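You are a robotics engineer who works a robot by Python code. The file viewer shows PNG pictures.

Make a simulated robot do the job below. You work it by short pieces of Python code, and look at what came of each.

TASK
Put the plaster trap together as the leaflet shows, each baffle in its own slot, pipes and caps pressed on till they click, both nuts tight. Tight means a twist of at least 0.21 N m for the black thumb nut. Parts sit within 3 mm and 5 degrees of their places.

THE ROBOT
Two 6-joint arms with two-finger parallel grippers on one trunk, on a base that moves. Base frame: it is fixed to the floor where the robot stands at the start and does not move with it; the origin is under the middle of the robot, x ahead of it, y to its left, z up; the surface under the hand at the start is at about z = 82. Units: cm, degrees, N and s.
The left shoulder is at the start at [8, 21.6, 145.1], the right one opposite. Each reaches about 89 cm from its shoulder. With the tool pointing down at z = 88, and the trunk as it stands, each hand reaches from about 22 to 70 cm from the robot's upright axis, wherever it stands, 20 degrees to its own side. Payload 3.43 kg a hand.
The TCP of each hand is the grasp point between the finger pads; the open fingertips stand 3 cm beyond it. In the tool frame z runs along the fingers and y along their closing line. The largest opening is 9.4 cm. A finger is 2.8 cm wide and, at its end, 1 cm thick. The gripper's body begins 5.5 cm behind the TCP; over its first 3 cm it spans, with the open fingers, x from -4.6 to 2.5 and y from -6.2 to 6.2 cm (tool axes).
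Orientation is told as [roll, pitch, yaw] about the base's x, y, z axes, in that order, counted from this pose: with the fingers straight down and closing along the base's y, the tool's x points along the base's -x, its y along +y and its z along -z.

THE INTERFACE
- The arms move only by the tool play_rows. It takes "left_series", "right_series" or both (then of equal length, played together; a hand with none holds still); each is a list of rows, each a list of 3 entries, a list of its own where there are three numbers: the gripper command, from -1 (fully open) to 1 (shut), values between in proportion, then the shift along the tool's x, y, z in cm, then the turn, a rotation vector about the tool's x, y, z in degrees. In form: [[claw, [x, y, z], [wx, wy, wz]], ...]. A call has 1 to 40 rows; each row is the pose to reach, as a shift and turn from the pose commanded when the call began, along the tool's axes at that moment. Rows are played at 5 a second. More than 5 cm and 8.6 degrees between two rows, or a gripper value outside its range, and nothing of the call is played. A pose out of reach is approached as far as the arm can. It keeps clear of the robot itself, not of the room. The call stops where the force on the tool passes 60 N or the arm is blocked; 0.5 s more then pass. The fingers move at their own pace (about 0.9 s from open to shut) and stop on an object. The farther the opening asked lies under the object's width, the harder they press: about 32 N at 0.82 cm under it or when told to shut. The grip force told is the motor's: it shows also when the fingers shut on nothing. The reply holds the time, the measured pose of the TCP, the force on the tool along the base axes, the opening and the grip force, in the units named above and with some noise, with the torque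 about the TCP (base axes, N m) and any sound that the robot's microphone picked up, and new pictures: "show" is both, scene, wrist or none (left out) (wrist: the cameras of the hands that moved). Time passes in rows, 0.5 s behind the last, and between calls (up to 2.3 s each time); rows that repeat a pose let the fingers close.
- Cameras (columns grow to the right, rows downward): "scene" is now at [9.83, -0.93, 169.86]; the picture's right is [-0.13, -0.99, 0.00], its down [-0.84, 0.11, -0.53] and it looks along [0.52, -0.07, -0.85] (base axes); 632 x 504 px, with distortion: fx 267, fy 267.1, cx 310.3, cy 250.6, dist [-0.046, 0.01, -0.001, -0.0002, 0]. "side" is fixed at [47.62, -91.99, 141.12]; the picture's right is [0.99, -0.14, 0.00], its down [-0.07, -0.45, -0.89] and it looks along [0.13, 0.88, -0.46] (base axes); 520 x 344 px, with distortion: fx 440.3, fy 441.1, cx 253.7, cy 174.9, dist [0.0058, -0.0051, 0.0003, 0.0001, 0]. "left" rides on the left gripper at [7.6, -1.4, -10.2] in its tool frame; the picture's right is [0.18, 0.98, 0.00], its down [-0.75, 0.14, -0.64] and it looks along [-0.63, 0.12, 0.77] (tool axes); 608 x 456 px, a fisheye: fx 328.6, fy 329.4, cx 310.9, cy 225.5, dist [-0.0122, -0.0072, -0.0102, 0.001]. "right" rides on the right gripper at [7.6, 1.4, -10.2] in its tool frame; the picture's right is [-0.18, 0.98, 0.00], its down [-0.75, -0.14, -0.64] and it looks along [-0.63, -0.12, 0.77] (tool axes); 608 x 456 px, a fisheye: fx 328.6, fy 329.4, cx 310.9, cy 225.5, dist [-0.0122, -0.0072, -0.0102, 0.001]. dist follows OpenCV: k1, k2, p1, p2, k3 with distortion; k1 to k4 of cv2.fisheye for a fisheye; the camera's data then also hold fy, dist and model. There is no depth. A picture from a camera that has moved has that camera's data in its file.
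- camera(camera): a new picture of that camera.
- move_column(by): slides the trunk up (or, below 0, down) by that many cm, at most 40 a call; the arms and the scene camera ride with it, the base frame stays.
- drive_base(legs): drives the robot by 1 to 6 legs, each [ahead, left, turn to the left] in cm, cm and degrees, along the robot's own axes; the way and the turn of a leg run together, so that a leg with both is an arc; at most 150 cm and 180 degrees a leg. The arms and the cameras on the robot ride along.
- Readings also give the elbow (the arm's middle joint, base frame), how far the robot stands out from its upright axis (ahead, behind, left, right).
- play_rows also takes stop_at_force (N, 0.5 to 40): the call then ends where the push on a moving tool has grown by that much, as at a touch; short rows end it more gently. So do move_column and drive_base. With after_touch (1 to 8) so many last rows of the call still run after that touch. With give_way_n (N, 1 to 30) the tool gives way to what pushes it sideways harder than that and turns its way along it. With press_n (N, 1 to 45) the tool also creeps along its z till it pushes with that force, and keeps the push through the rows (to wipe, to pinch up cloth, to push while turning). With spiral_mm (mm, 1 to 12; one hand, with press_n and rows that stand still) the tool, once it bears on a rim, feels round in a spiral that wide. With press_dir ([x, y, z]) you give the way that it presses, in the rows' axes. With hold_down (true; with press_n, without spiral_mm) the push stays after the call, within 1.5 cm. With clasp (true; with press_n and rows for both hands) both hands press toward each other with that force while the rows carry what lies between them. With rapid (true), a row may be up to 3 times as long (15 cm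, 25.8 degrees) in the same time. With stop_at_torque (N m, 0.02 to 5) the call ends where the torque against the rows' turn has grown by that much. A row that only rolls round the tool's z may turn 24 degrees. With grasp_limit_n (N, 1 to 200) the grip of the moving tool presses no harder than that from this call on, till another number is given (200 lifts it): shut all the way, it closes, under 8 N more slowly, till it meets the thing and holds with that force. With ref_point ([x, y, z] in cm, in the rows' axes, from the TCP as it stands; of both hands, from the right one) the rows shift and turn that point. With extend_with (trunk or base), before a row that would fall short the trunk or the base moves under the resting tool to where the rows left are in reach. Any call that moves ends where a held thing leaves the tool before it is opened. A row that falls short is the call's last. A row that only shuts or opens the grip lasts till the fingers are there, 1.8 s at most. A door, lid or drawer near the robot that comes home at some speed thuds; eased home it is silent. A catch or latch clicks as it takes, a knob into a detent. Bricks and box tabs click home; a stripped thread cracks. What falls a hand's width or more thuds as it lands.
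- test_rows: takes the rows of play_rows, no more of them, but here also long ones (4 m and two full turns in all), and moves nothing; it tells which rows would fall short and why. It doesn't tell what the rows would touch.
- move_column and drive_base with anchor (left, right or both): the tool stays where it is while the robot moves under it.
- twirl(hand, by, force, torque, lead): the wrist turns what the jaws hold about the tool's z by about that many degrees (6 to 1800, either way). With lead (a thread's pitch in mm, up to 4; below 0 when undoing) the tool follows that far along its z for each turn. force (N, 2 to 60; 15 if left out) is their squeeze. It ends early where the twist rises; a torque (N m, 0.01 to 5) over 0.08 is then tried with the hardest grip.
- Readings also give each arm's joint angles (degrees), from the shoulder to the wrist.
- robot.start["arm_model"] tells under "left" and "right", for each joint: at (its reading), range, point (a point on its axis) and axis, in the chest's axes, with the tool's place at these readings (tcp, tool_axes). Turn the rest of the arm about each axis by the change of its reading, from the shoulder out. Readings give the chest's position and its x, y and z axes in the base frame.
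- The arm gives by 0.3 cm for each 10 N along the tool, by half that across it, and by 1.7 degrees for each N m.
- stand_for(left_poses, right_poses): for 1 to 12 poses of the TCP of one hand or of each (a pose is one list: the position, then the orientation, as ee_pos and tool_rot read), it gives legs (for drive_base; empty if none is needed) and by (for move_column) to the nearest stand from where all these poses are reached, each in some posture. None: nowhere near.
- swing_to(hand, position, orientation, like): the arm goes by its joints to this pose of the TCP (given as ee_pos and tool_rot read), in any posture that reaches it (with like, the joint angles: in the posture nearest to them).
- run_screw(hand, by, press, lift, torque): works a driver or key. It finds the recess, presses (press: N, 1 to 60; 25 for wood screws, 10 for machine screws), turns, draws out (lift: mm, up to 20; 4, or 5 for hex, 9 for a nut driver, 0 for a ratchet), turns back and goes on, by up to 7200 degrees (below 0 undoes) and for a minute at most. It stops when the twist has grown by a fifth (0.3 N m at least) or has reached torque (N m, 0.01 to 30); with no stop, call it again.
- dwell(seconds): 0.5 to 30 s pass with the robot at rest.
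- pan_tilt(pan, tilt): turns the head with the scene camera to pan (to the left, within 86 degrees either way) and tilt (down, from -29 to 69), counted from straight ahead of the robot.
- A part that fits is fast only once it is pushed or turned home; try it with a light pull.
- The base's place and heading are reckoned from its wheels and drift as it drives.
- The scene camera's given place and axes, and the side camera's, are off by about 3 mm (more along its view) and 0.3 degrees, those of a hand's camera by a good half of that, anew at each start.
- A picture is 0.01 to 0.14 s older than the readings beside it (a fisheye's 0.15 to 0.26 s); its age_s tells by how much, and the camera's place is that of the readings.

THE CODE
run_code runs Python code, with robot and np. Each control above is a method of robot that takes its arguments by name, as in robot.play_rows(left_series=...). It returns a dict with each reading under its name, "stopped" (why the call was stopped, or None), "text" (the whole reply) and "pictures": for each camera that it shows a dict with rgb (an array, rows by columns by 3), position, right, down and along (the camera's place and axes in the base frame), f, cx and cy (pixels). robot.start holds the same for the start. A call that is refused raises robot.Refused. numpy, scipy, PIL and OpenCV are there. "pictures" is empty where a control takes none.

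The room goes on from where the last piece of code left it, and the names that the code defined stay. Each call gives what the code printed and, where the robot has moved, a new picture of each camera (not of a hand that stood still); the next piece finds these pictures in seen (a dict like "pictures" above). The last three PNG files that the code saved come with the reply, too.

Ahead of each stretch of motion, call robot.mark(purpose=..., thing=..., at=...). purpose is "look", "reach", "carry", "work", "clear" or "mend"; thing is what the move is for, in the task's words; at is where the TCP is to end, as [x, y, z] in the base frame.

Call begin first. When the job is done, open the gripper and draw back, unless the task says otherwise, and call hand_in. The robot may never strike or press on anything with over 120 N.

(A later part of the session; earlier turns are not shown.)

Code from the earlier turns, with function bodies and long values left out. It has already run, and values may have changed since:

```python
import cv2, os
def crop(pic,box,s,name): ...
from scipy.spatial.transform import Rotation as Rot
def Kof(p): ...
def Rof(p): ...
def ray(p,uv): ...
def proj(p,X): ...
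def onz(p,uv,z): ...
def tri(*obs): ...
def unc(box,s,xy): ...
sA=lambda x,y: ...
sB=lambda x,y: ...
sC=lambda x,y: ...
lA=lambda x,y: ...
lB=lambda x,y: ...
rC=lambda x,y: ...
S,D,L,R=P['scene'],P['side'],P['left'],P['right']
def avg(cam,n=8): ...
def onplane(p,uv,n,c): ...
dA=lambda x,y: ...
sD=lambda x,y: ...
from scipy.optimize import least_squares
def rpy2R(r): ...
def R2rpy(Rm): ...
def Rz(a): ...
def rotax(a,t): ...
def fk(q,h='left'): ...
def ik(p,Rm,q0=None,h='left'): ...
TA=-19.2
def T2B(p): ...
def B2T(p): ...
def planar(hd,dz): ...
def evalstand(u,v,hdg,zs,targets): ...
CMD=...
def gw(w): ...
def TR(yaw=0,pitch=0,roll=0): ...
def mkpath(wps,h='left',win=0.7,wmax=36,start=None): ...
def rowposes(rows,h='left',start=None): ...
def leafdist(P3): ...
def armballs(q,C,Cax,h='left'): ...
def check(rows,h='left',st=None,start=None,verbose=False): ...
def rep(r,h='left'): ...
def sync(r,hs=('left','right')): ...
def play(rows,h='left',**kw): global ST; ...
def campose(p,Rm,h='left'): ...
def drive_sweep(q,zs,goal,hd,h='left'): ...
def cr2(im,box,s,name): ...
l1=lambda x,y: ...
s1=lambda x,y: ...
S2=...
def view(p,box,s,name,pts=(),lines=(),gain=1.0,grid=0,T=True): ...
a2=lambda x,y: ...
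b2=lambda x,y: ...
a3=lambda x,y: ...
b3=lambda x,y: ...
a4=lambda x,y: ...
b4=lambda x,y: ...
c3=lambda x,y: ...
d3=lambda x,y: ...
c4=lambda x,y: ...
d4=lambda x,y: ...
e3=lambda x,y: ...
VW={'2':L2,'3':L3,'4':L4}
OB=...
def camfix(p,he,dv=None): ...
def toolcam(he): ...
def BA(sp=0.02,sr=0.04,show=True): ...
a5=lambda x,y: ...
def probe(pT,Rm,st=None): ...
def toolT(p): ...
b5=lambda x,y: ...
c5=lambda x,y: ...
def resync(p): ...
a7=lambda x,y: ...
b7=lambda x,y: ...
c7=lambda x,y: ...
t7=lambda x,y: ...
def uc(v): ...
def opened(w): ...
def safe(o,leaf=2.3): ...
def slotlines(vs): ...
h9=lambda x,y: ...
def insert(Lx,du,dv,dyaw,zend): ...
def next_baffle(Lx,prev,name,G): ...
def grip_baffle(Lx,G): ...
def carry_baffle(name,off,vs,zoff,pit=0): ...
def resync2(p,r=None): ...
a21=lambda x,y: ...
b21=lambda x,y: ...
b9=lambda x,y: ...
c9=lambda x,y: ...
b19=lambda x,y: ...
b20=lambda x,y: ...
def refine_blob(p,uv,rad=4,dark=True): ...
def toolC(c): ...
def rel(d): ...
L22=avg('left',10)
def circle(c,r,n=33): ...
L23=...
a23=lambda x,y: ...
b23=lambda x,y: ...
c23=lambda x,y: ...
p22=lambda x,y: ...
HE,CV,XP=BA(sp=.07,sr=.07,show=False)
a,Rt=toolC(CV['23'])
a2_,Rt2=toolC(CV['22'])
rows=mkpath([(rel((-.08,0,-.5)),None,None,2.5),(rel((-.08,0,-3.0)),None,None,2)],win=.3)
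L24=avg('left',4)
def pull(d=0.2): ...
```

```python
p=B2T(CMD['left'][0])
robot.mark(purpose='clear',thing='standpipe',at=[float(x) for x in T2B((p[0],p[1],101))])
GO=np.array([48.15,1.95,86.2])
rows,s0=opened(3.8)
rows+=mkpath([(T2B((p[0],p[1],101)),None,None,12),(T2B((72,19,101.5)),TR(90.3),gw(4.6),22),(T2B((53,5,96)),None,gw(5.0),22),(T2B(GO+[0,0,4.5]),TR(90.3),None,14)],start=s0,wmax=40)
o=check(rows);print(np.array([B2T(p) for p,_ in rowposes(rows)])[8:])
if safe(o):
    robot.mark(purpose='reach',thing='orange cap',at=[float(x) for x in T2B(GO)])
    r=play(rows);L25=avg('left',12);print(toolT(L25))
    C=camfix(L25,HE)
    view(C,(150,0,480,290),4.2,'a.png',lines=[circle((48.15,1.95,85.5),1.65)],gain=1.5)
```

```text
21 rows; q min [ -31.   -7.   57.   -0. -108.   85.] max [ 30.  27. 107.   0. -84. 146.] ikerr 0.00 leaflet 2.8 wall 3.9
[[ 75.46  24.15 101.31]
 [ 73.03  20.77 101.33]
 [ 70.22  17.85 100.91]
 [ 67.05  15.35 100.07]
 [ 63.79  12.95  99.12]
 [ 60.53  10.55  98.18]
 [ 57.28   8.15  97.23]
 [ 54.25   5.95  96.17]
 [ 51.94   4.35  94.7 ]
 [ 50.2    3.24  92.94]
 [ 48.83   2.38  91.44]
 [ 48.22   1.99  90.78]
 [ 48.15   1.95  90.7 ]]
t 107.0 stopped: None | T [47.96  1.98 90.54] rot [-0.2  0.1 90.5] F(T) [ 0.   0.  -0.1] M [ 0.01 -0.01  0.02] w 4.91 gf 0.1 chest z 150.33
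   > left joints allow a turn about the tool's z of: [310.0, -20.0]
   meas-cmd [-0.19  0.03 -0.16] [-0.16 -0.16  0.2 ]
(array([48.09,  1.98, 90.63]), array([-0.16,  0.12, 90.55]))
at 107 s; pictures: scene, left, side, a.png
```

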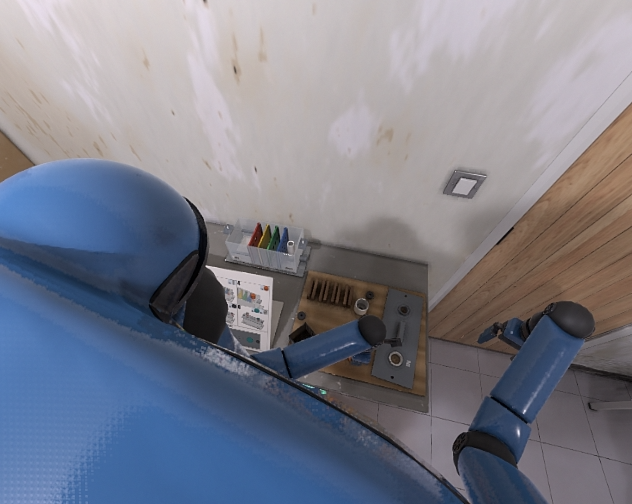

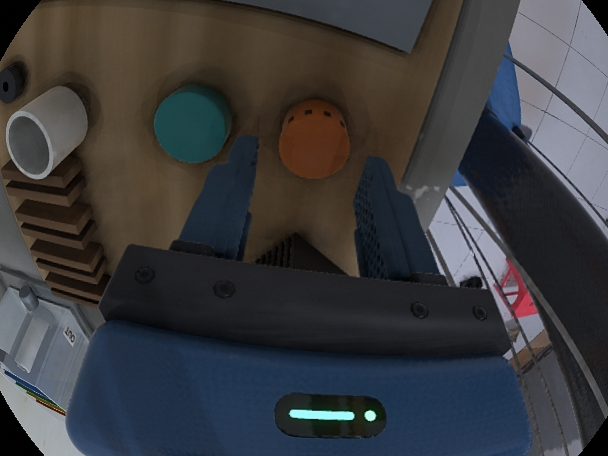

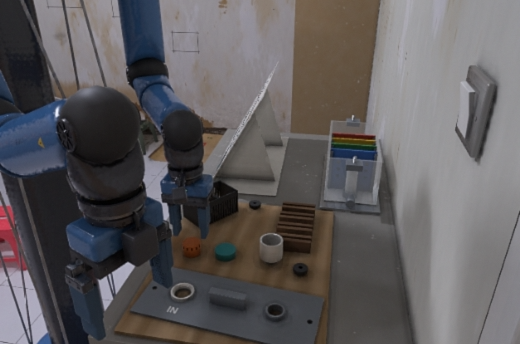

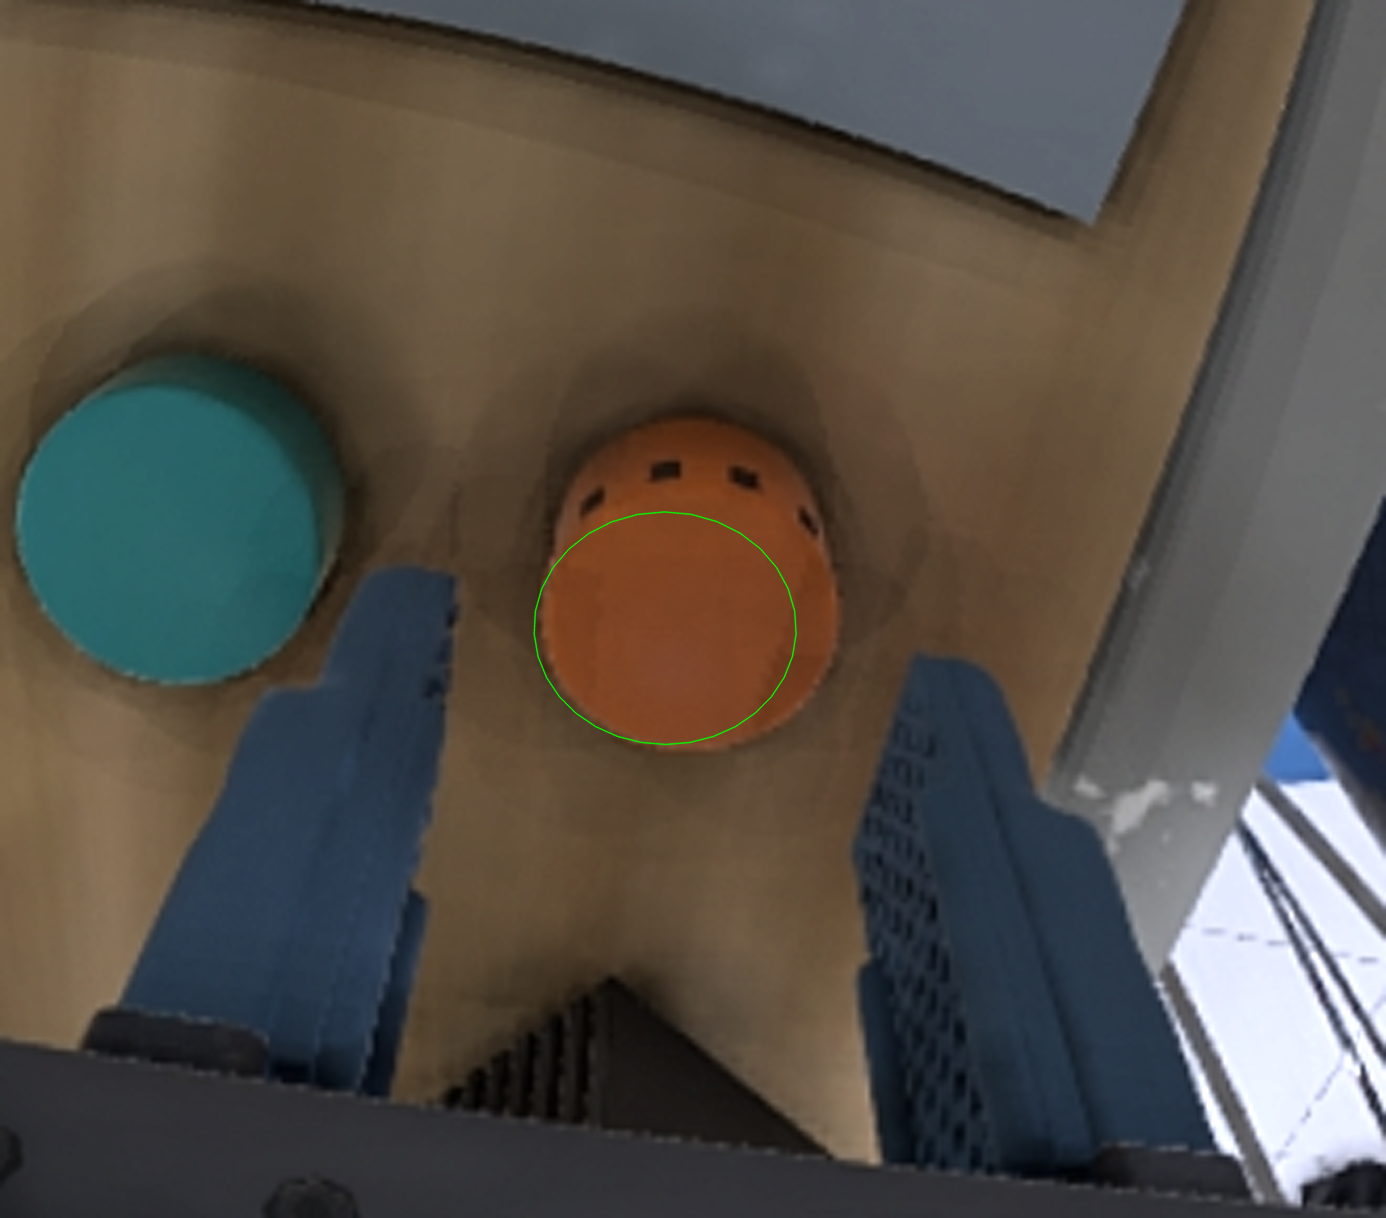

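```python
a25=lambda x,y:unc((150,0),4.2,(x,y))
VW['25']=L25
OB['lidcorner2']={'21':b21(823,469),'25':a25(1094,223)}
OB['nutR']['25']=refine_blob(L25,(5,86),4)
OB['baskB']={'21':b21(419,750),'25':a25(613,976)}
def colcontour(p,seed,kind):
    im=cv2.resize(p['rgb'],None,fx=4,fy=4,interpolation=cv2.INTER_CUBIC).astype(float)+1
    s=im.sum(2)
    f={'org':(im[...,0]-im[...,1])/s,'teal':(im[...,1]-im[...,0])/s}[kind]
    th={'org':.2,'teal':.09}[kind]
    m=(f>th).astype(np.uint8);n,lab=cv2.connectedComponents(m);m=(lab==lab[int(seed[1]*4),int(seed[0]*4)]).astype(np.uint8)
    c=max(cv2.findContours(m,cv2.RETR_EXTERNAL,cv2.CHAIN_APPROX_NONE)[0],key=len)[:,0].astype(float)
    return ((c+.5)/4-.5)[::6]
def fitcyl(obs,x0,z0=82.6,fixz=None):
    def f(x):
        res=[]
        for c,pts in obs:
            X=[T2B(q) for zz in (z0,x[3] if fixz is None else fixz) for q in circle((x[0],x[1],zz),x[2],60)]
            h=cv2.convexHull(proj(c,X).astype(np.float32))
            res+=[cv2.pointPolygonTest(h,(float(a),float(b)),True) for a,b in pts]
        return np.array(res)
    s=least_squares(f,x0,diff_step=None,x_scale=1,loss='soft_l1',f_scale=.5,jac=lambda x:np.array([(f(x+e*.02)-f(x-e*.02))/.04 for e in np.eye(4)]).T)
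    return s.x,np.sqrt(np.mean(s.fun**2))
HE,CV,XP=BA(sp=.07,sr=.07,show=False)
seeds={'org':{'21':(552,153),'22':(582,183),'25':(314,148)},'teal':{'21':(488,129),'22':(518,162),'25':(190,126)}}
CY={}
for k,x0 in (('org',[48,2,1.8,85.5]),('teal',[55.5,2.3,2.1,84.4])):
    obs=[(CV[v],colcontour(VW[v],sd,k)) for v,sd in seeds[k].items()]
    x,e=fitcyl(obs,np.array(x0));print(k,x,e);CY[k]=x
    print('  last view only',fitcyl(obs[-1:],x,fixz=x[3]))
print(toolC(CV['25'])[0],XP['lidcorner2'],XP['baskB'])
```

```text
he [ 0.26  0.03 -0.21 -0.07 -0.06 -0.05] sd [0.05 0.03 0.11 0.07 0.09 0.08] fing [1.42 3.04 0.1 ] cost 274.5 n 211
[[ 0.05  0.07 -0.03  0.02 -0.02  0.  ]
 [ 0.01  0.02  0.03 -0.13 -0.02 -0.01]
 [ 0.05  0.01  0.02  0.1  -0.03 -0.01]
 [ 0.01 -0.08 -0.04  0.04 -0.   -0.01]
 [ 0.05  0.04 -0.08  0.01 -0.04  0.11]
 [-0.03 -0.09 -0.03 -0.02  0.05 -0.  ]
 [-0.08 -0.02  0.09 -0.04  0.04 -0.03]
 [ 0.01 -0.    0.08  0.04  0.04 -0.  ]
 [ 0.   -0.03  0.01 -0.01 -0.   -0.  ]
 [-0.01  0.08  0.02  0.03  0.01  0.01]
 [-0.06 -0.03 -0.11 -0.03  0.03 -0.03]
 [-0.08  0.02  0.07  0.07  0.03 -0.01]
 [-0.05 -0.03 -0.01 -0.01  0.01  0.01]
 [ 0.18  0.02 -0.02 -0.05 -0.07 -0.01]]
org [48.03  1.87  1.8  85.41] 0.9880087325071678
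  last view only (array([48.04,  1.82,  1.81, 85.41]), np.float64(1.1854479240967286))
teal [55.29  2.39  2.2  84.27] 0.9791308888987341
  last view only (array([55.3 ,  2.34,  2.19, 84.27]), np.float64(1.1680570371100485))
[48.27  2.06 90.61] [43.99 -4.13 83.46] [47.59 11.39 81.13]
at 107 s; pictures: none, as the robot has not moved
```

```python
del OB['baskB']
OB['spotE']={'21':b21(731,795),'25':a25(1141,803)}
HE,CV,XP=BA(sp=.07,sr=.07,show=False)
for k in ('lidcorner2','spotE','nutR'): print(k,XP[k],[round(float(np.linalg.norm(proj(CV[v],T2B(XP[k]))-uv)),1) for v,uv in OB[k].items()])
for k,x0 in (('org',[48,2,1.8,85.5]),('teal',[55.5,2.3,2.1,84.4])):
    obs=[(CV[v],colcontour(VW[v],sd,k)) for v,sd in seeds[k].items()]
    x,e=fitcyl(obs,np.array(x0));print(k,x,e);CY[k]=x
    print('  last view only',fitcyl(obs[-1:],x,fixz=x[3]))
print(toolC(CV['25'])[0])
x=CY['org'];y=CY['teal']
view(CV['25'],(140,60,380,200),6,'a.png',lines=[circle((x[0],x[1],x[3]),x[2]),circle((x[0],x[1],82.6),x[2]),circle((y[0],y[1],y[3]),y[2]),circle((y[0],y[1],82.6),y[2])],gain=1.5)
view(CV['21'],(450,80,600,190),8,'b.png',lines=[circle((x[0],x[1],x[3]),x[2]),circle((x[0],x[1],82.6),x[2]),circle((y[0],y[1],y[3]),y[2]),circle((y[0],y[1],82.6),y[2])],gain=1.5)
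```

```text
he [ 0.25  0.03 -0.21 -0.05 -0.06 -0.05] sd [0.05 0.03 0.11 0.07 0.09 0.08] fing [1.42 3.04 0.1 ] cost 98.4 n 211
[[ 0.06  0.07 -0.03  0.02 -0.03  0.01]
 [ 0.01  0.03  0.03 -0.13 -0.02 -0.  ]
 [ 0.05  0.01  0.02  0.1  -0.03 -0.01]
 [ 0.01 -0.08 -0.04  0.04 -0.   -0.01]
 [ 0.05  0.04 -0.08  0.01 -0.04  0.11]
 [-0.03 -0.1  -0.03 -0.01  0.05 -0.  ]
 [-0.08 -0.02  0.09 -0.04  0.04 -0.03]
 [ 0.01  0.01  0.04  0.02  0.03 -0.01]
 [ 0.   -0.03  0.01 -0.01 -0.   -0.  ]
 [-0.01  0.08  0.02  0.04  0.01  0.01]
 [-0.05 -0.03 -0.11 -0.03  0.03 -0.03]
 [-0.08  0.01  0.06  0.06  0.03 -0.01]
 [-0.04 -0.03 -0.01 -0.01  0.01  0.01]
 [ 0.12  0.02  0.03 -0.02 -0.08 -0.  ]]
lidcorner2 [43.86 -4.11 83.28] [0.7, 0.3]
spotE [39.04  5.42 81.41] [0.7, 0.4]
nutR [71.58 -0.36 84.01] [0.2, 0.2, 0.6, 0.2, 0.2, 0.4, 0.1, 0.3]
org [47.97  1.91  1.82 85.34] 0.9414446493720435
  last view only (array([47.97,  1.86,  1.83, 85.34]), np.float64(1.2177174102650907))
teal [55.27  2.42  2.23 84.2 ] 0.8836446872498234
  last view only (array([55.27,  2.39,  2.22, 84.2 ]), np.float64(1.1730049336288109))
[48.21  2.05 90.66]
at 107 s; pictures: a.png, b.png
```

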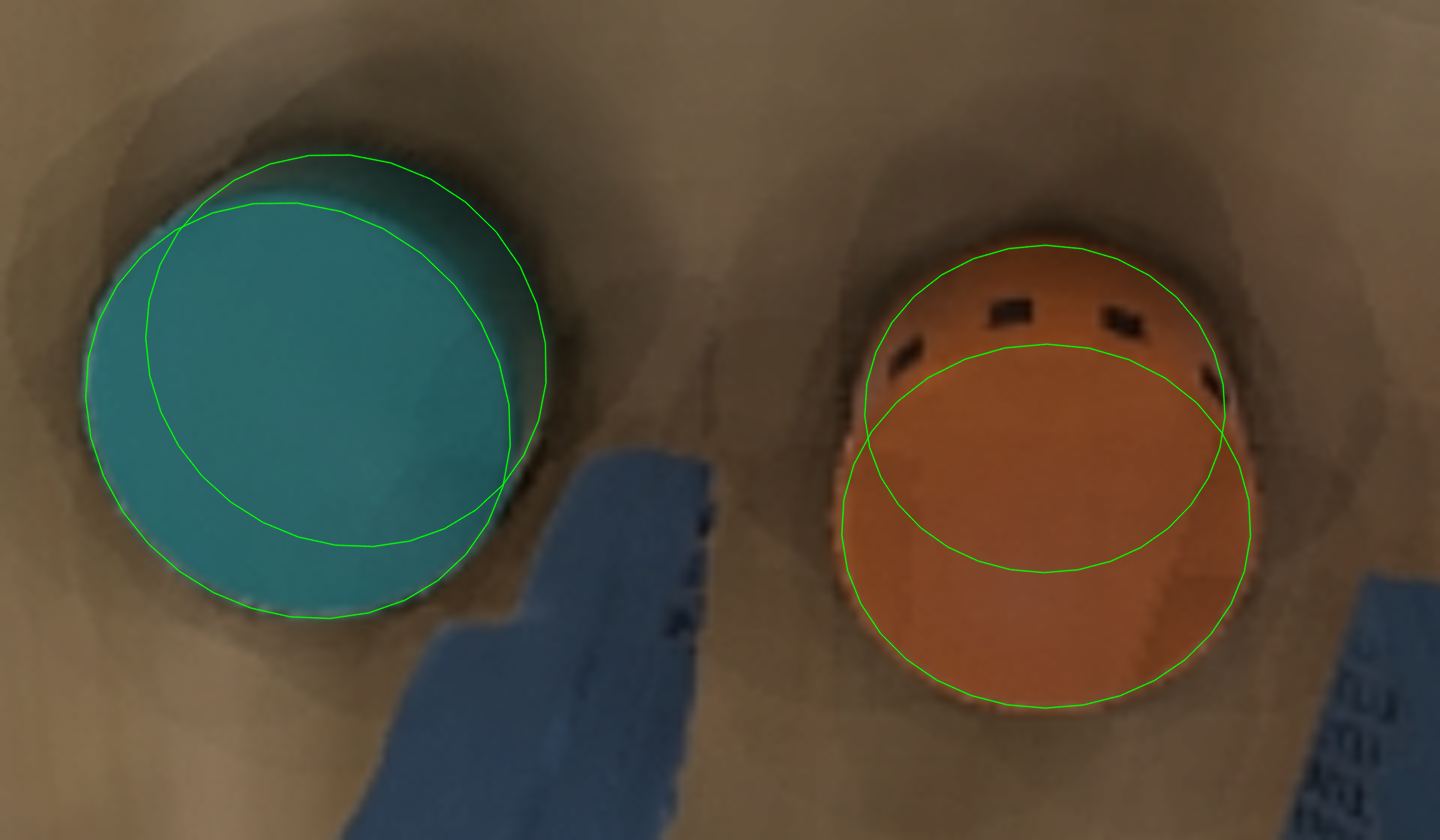

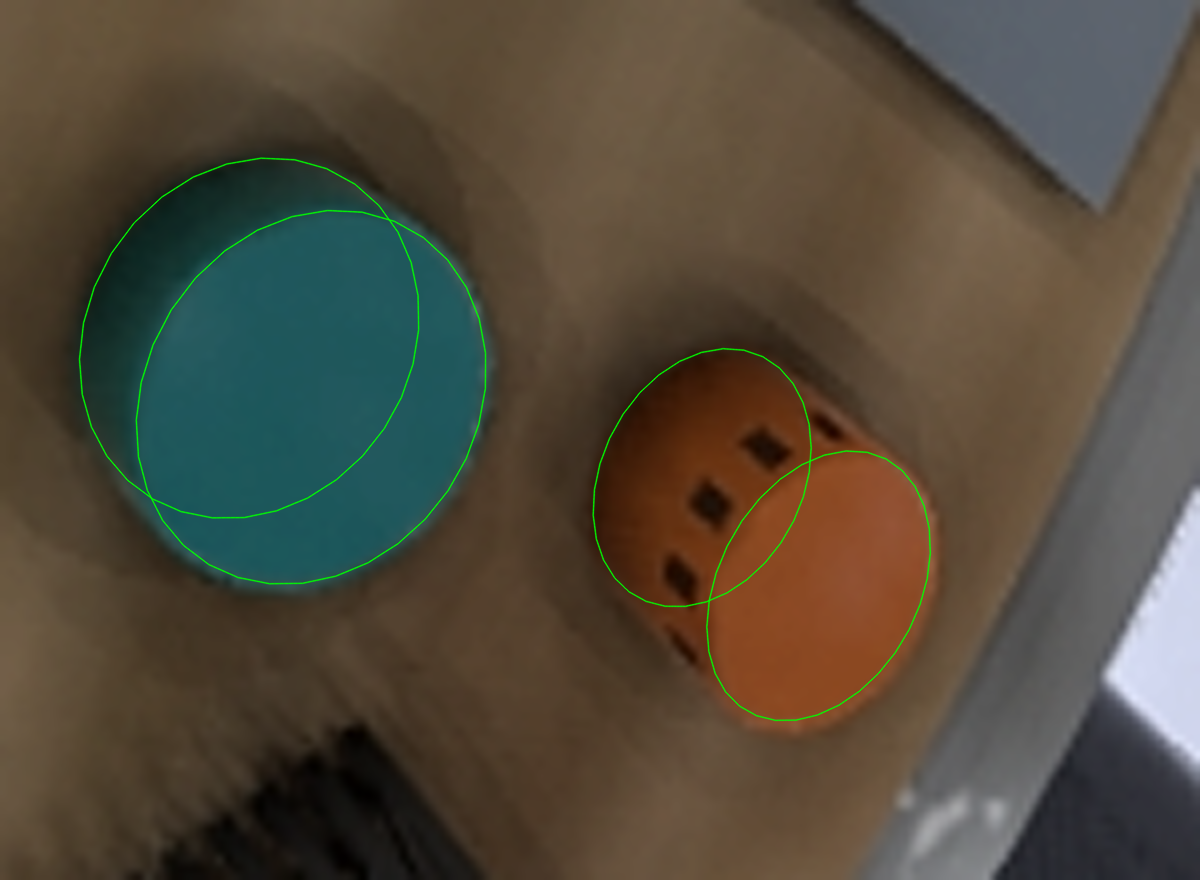

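```python
a,Rt=toolC(CV['25']);d=np.array([47.96,1.88,86.15])-a
rows=mkpath([(rel((d[0],d[1],-1.3)),None,None,6),(rel(d),None,None,6)],win=.5)
rows+= [[1.0]+rows[-1][1:]]
r=play(rows,stop_at_force=10);L26=avg('left',10);print(toolT(L26))
C=camfix(L26,HE);a=toolC(C)[0]
view(C,(220,80,410,280),6,'a.png',lines=[circle((a[0],a[1],85.35),1.9),circle((a[0],a[1],82.6),1.9)],gain=1.5)
```

```text
t 110.5 stopped: None | T [47.81  1.93 86.1 ] rot [-0.1  0.1 90.5] F(T) [-0.38 -0.13  1.  ] M [-0.01  0.01  0.  ] w 3.62 gf 32.3 chest z 150.33
   > left joints allow a turn about the tool's z of: [310.0, -20.0]
   meas-cmd [-0.09  0.15 -0.09] [-0.13 -0.06  0.2 ]
(array([47.93,  1.91, 86.06]), array([-0.11,  0.18, 90.57]))
at 110 s; pictures: scene, left, side, a.png
```

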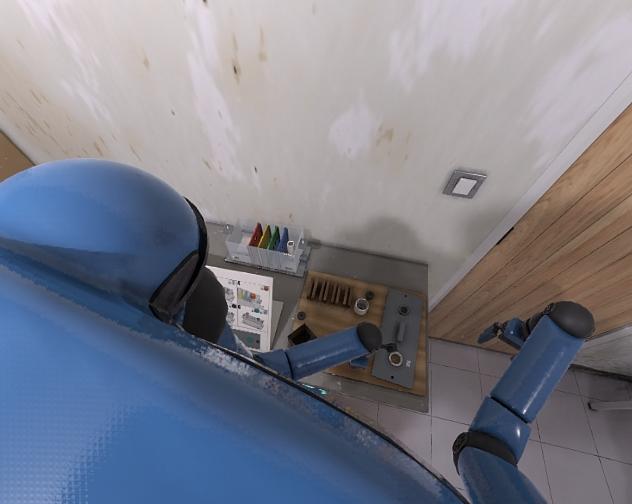

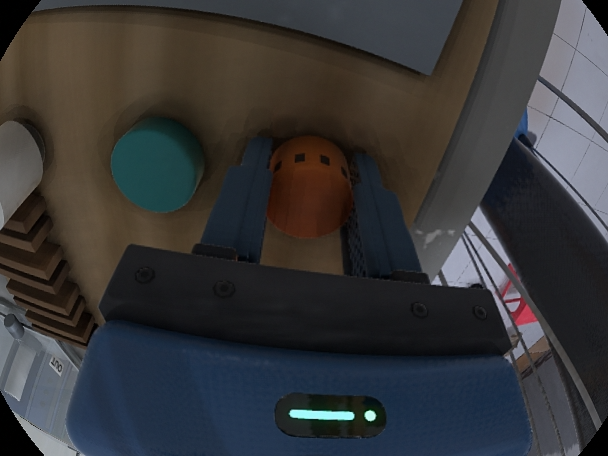

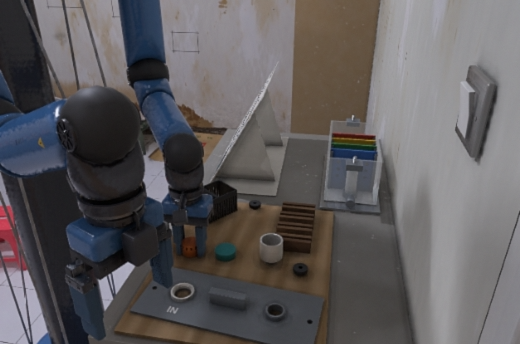

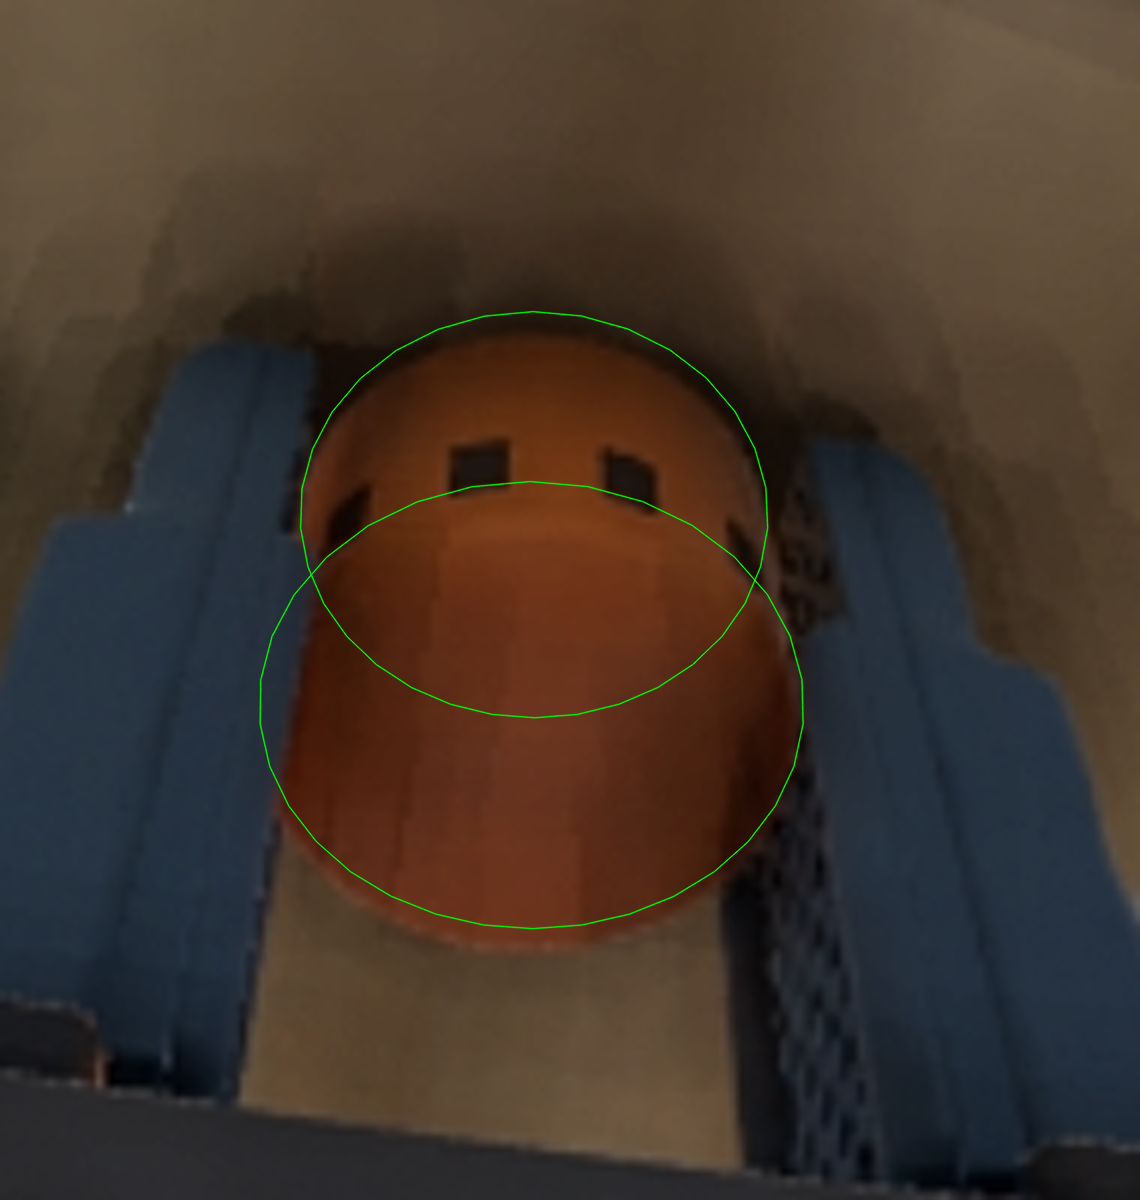

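```python
SK=XP['sock'].copy();print(SK)
robot.mark(purpose='carry',thing='orange cap',at=[float(x) for x in T2B((SK[0],SK[1],95.2))])
p=B2T(CMD['left'][0])
H=np.array([SK[0]-.05,SK[1]-.05,100.6])
rows=mkpath([(T2B(p+[0,0,6]),None,None,12),(T2B((56,6,97.5)),None,None,22),(T2B((75,21,102)),None,None,22),(T2B((H[0]-.3,H[1]-1.5,101.8)),None,None,18),(T2B(H),TR(90.3),None,8)])
o=check(rows)
if safe(o):
    r=play(rows);L27=avg('left',12);print(toolT(L27))
    C=camfix(L27,HE)
    view(C,(230,0,400,170),7,'a.png',[XP['sR'],XP['blk'],XP['blkR2']],lines=[circle((SK[0],SK[1],92.9),1.15)],gain=1.3)
```

```text
[81.3  32.9  84.48]
19 rows; q min [ -32.   -7.   74.    0. -108.   85.] max [ 30.  26. 106.   0. -84. 146.] ikerr 0.00 leaflet 4.6 wall 3.9
t 114.6 stopped: None | T [ 81.23  32.98 100.5 ] rot [-0.1  0.1 90.5] F(T) [ 0.13 -0.06  0.9 ] M [ 0.03 -0.02  0.02] w 3.62 gf 32.3 chest z 150.33
   > left joints allow a turn about the tool's z of: [250.0, -80.0]
   meas-cmd [-0.02  0.13 -0.1 ] [-0.13 -0.06  0.2 ]
(array([ 81.22,  32.98, 100.52]), array([-0.05,  0.13, 90.53]))
at 115 s; pictures: scene, left, side, a.png
```

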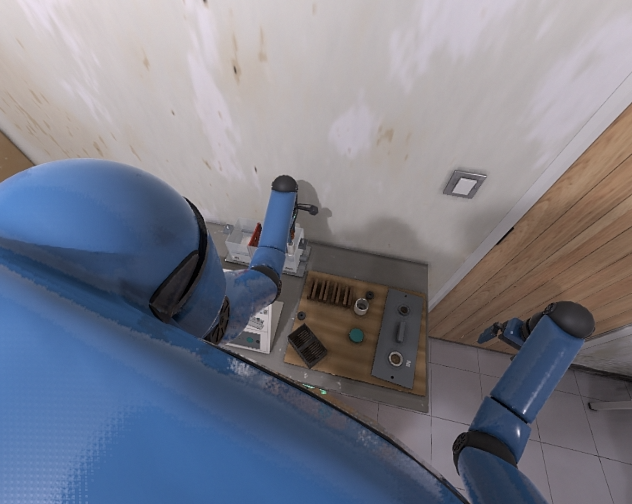

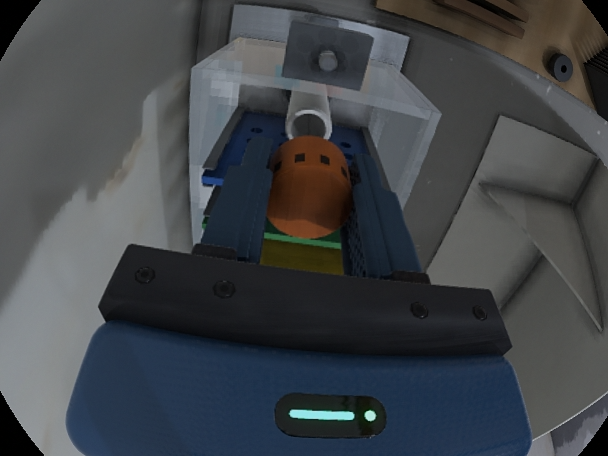

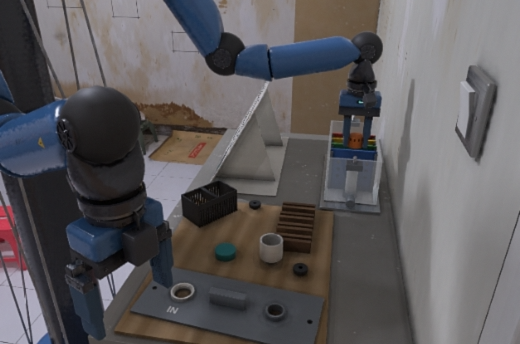

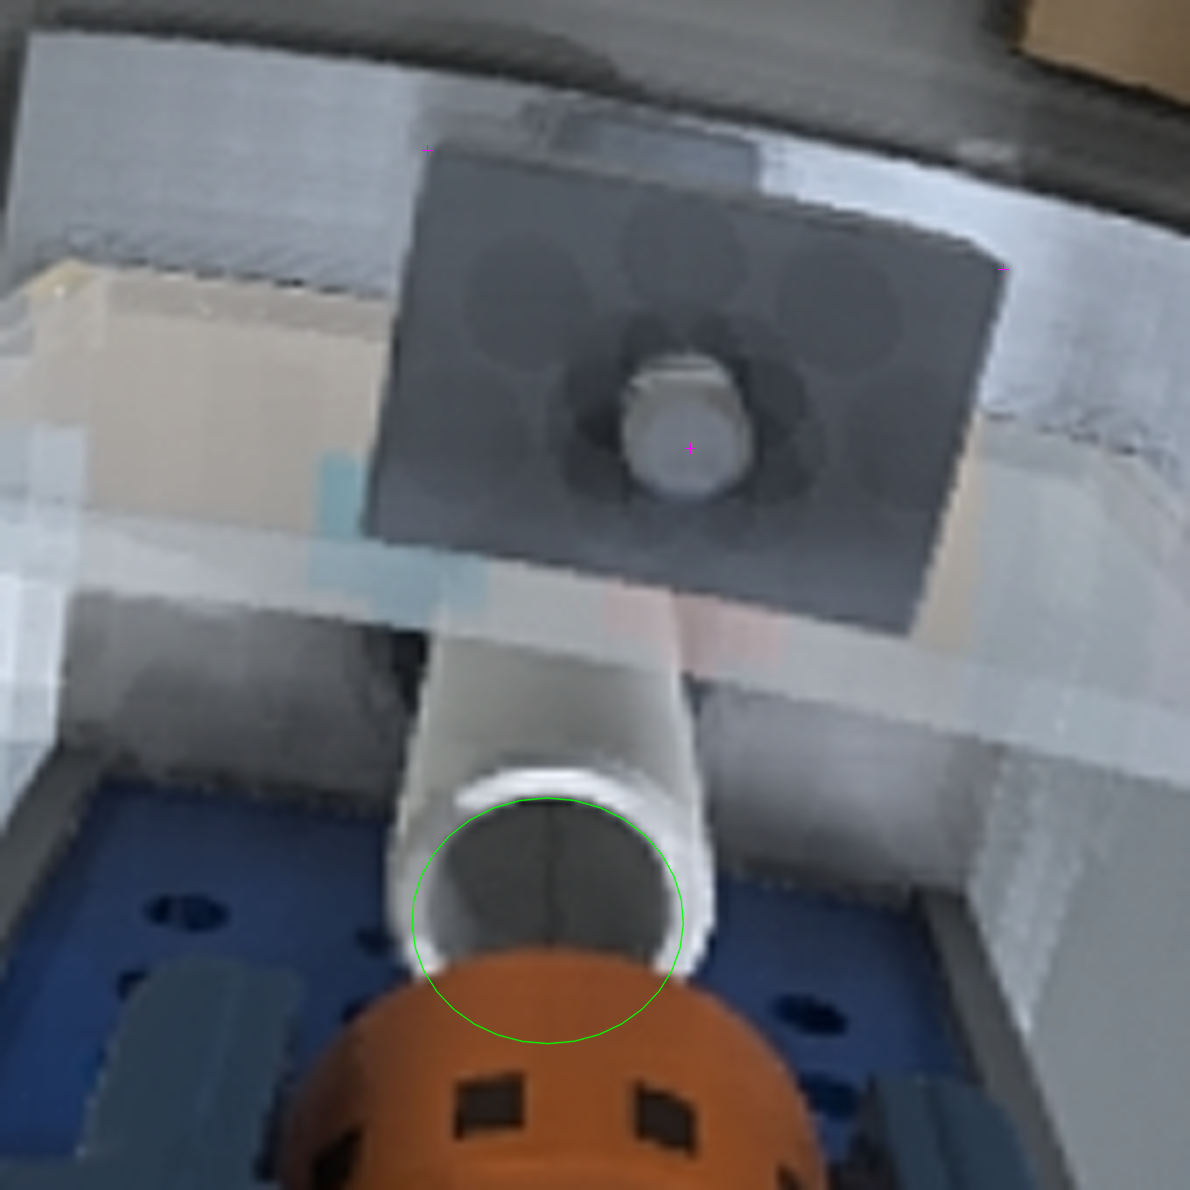

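```python
rows=mkpath([(rel((.05,-.15,-1.5)),None,None,2.5),(rel((.05,-.15,-6.3)),None,None,2.5)],win=.3)
r=play(rows,stop_at_force=7);L28=avg('left',4);print(toolT(L28))
```

```text
t 118.5 stopped: stopped in row 15 (left hand): the force on the tool changed by as much as was asked; the commanded pose now lies on the row's line, as far along as the tool got | T [81.18 32.68 94.38] rot [-0.1  0.2 90.5] F(T) [-0.2  -1.87  1.3 ] M [-0.07 -0.04 -0.01] w 3.62 gf 32.1 chest z 150.46
   > left joints allow a turn about the tool's z of: [250.0, -80.0]
   > heard: snap
   > stopped in row 15 (left hand): the force on the tool changed by as much as was asked; the commanded pose now lies on the row's line, as far along as the tool got
   meas-cmd [0. 0. 0.] [0. 0. 0.]
(array([81.23, 32.65, 94.52]), array([ 0.  ,  0.12, 90.51]))
at 119 s; pictures: scene, left, side
```

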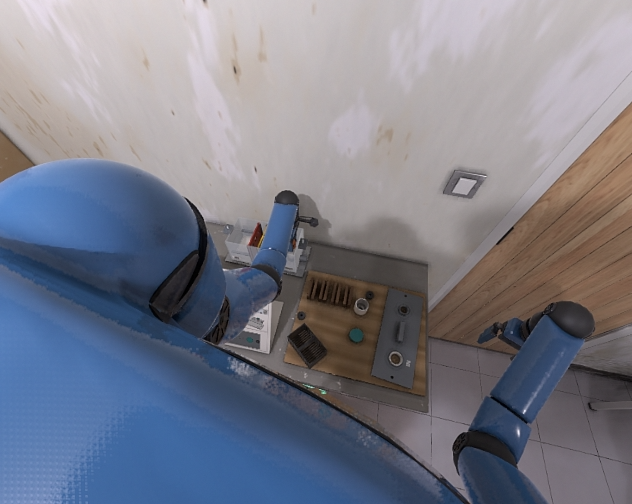

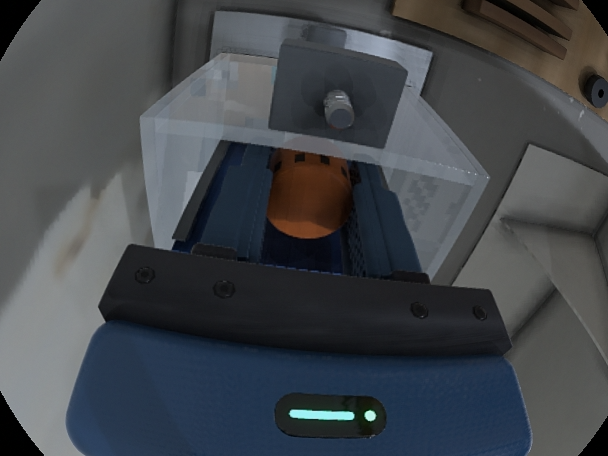

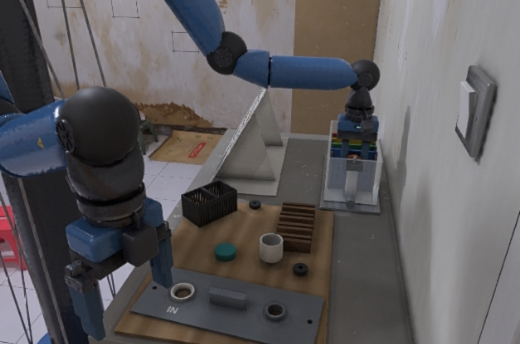

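```python
resync2(L28)
robot.mark(purpose='work',thing='orange cap',at=[float(x) for x in CMD['left'][0]])
r=pull(0.2)
S29=avg('scene',16);D29=avg('side',12)
view(S29,(270,290,380,385),10,'a.png',gain=1.7)
view(D29,(170,165,280,265),10,'b.png',gain=1.8)
view(S2,(270,290,380,385),10,'c.png',gain=1.7)
```

```text
t 119.4 stopped: None | T [81.17 32.68 94.38] rot [-0.2  0.2 90.5] F(T) [-0.04 -2.02 -1.9 ] M [-0.06  0.01  0.03] w 3.62 gf 32.0 chest z 150.37
   > left joints allow a turn about the tool's z of: [250.0, -80.0]
   meas-cmd [-0.04  0.02 -0.27] [-0.09 -0.13 -0.  ]
at 119 s; pictures: scene, side, a.png, b.png, c.png
```

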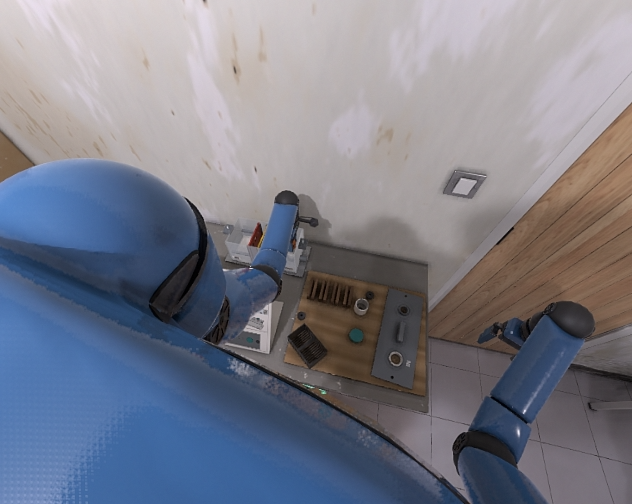

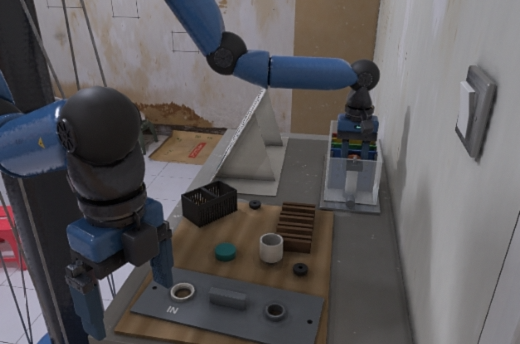

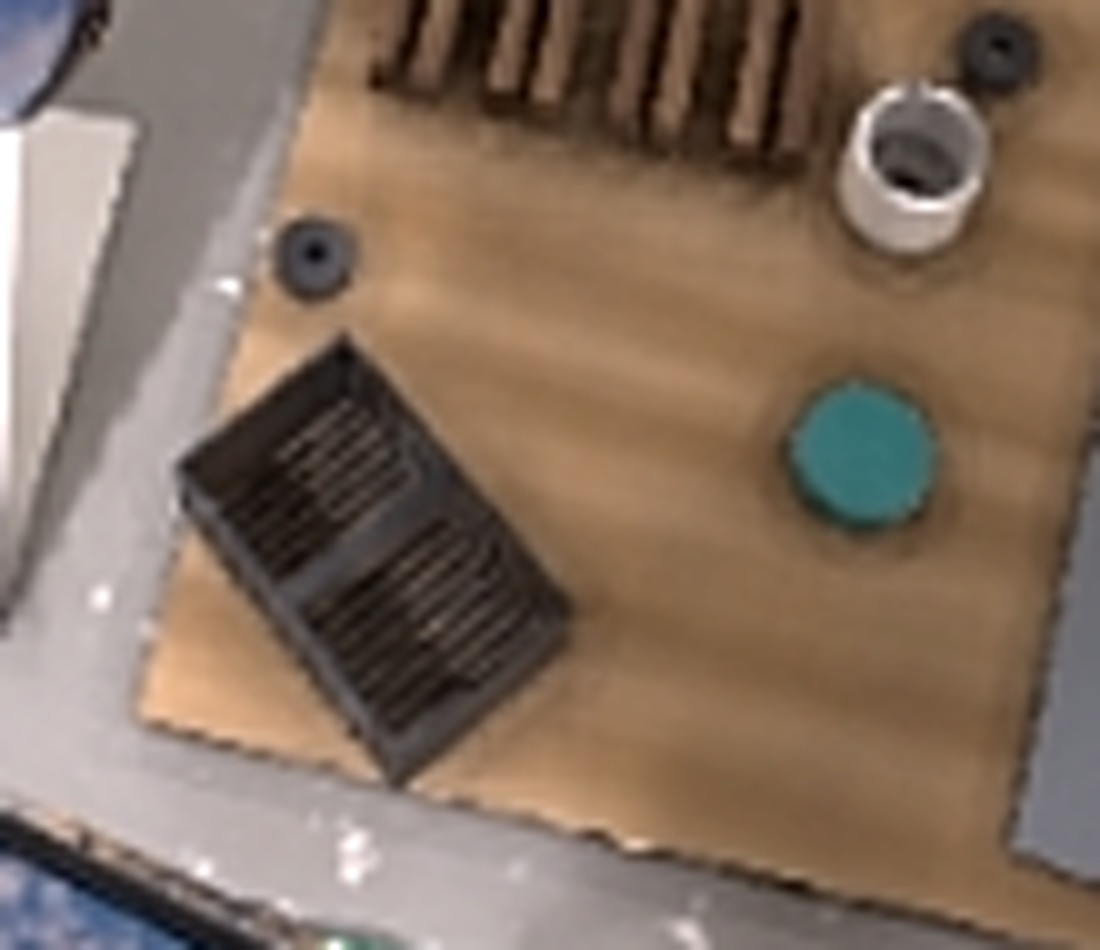

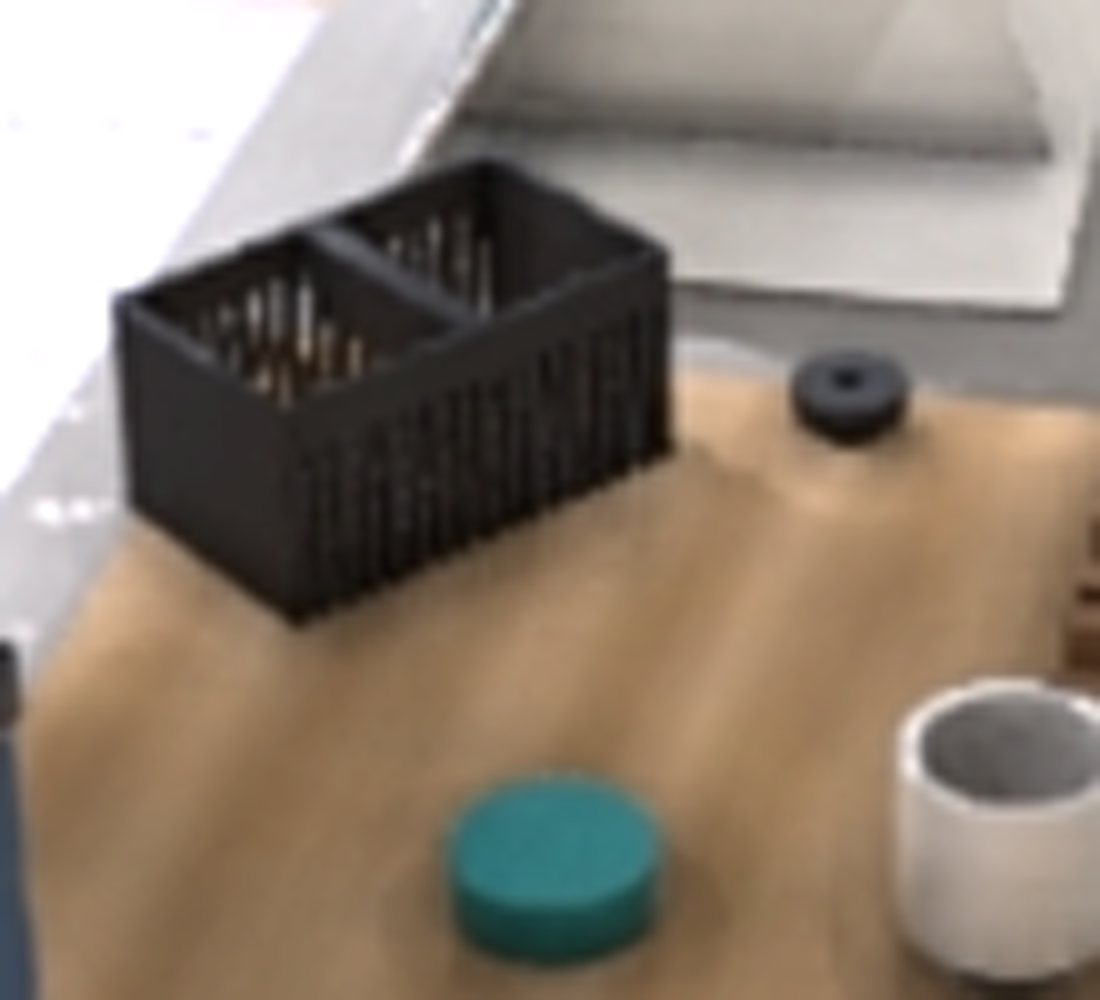

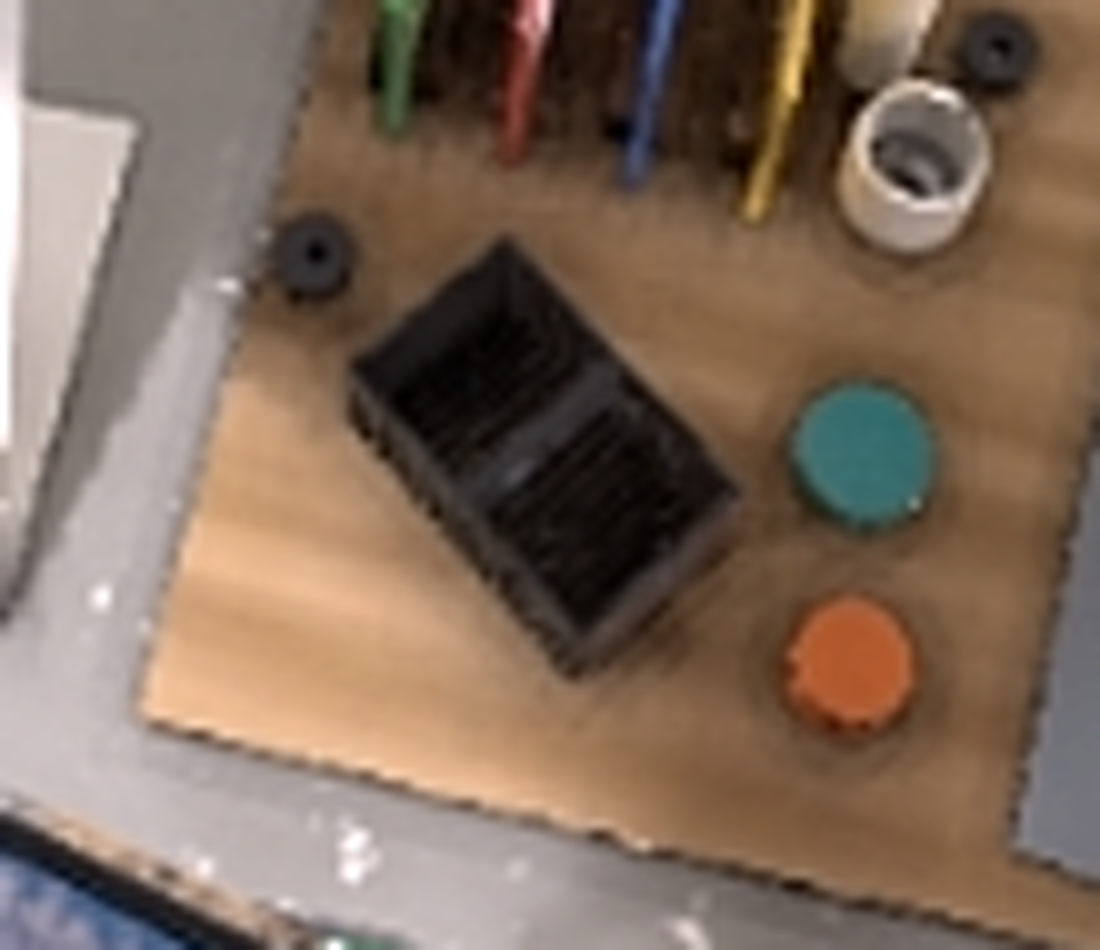

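```python
def refcam(p,pairs,sp=.6,sr=.5):
    def mk(x):
        c=dict(p);c['position']=p['position']+x[:3];Rn=Rot.from_rotvec(x[3:],degrees=True).as_matrix()@Rof(p);c['right'],c['down'],c['along']=Rn.T;return c
    X=[T2B(a) for a,b in pairs];uv=np.array([b for a,b in pairs])
    s=least_squares(lambda x:np.r_[((proj(mk(x),X)-uv)/.4).ravel(),x[:3]/sp,x[3:]/sr],np.zeros(6))
    print(s.x,(s.fun[:-6]*.4).reshape(-1,2).round(1).tolist());return mk(s.x)
s29=lambda x,y:unc((270,290),10,(x,y)); d29=lambda x,y:unc((170,165),10,(x,y)); s2c=lambda x,y:unc((215,210),6,(x,y))
teal=np.array([55.27,2.41,84.35])
SC=refcam(S29,[(XP['nutL'],s29(316,252)),(XP['nutR'],s29(1000,45)),(teal,s29(864,452)),(XP['cup'],s29(925,150)),(XP['lidcorner2'],s29(1012,850)),(XP['lidhole'],s2c(1145,517)),(XP['sL'],s2c(76,100)),(XP['plateR'],s2c(527,401))])
DC=refcam(D29,[(XP['nutL'],d29(848,378)),(teal,d29(556,838)),(XP['cup'],d29(1012,742)),(XP['nutR'],sC(762,670)),(XP['sR'],sC(977,231)),(XP['sL'],sC(972,63)),(XP['lidhole'],sC(798,887)),(XP['lidcorner'],sC(857,797)),(XP['lidcorner2'],sC(219,662))])
BK=[]
for a,b in (((347,332),(668,246)),((574,606),(287,403)),((396,762),(114,297)),((175,465),(486,159))):
    X,e=tri((SC,s29(*a)),(DC,d29(*b)));BK.append(B2T(X));print(B2T(X),e)
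BK=np.array(BK);print(BK.mean(0),[np.linalg.norm(BK[i]-BK[(i+1)%4]).round(2) for i in range(4)])
dl=(BK[0]-BK[1]+BK[3]-BK[2]);print('long axis',np.degrees(np.arctan2(dl[1],dl[0])))
# start pictures: basket size
for q in ((240,112),(108,264),(303,550),(455,452)): print(B2T(onz(camfix(L,HE),lB(*q),BK[:,2].mean())))
view(camfix(L,HE),(20,10,200,190),7,'a.png',gain=2.4)
print('ledge',XP['ledge'])
view(CV['7'],(330,20,470,200),7,'b.png',gain=1.2)
```

```text
[-0.11 -0.58 -0.04 -0.07  0.24  0.18] [[0.0, 0.3], [0.2, 0.5], [0.4, -0.2], [-0.3, -0.1], [0.1, -0.2], [-0.3, 0.0], [-0.1, -0.3], [0.1, 0.2]]
[-0.04 -0.04  0.65 -0.32 -0.33 -0.12] [[-0.1, 0.3], [-0.1, -0.1], [0.5, 1.8], [-0.0, 0.5], [0.7, -0.1], [-0.0, -0.2], [0.5, -0.0], [-0.7, -1.9], [-0.8, -0.2]]
[53.67 20.38 88.69] [0.1, 0.1]
[46.72 11.22 88.82] [0.3, 0.4]
[40.96 15.62 88.45] [0.5, 0.6]
[48.01 24.72 88.26] [0.3, 0.4]
[47.34 17.99 88.56] [np.float64(11.5), np.float64(7.25), np.float64(11.52), np.float64(7.14)]
long axis 52.52946775670495
[45.65 10.55 88.56]
[51.37  6.39 88.56]
[58.16 15.59 88.56]
[52.55 19.79 88.56]
ledge [85.91 55.75 88.18]
at 119 s; pictures: a.png, b.png
```

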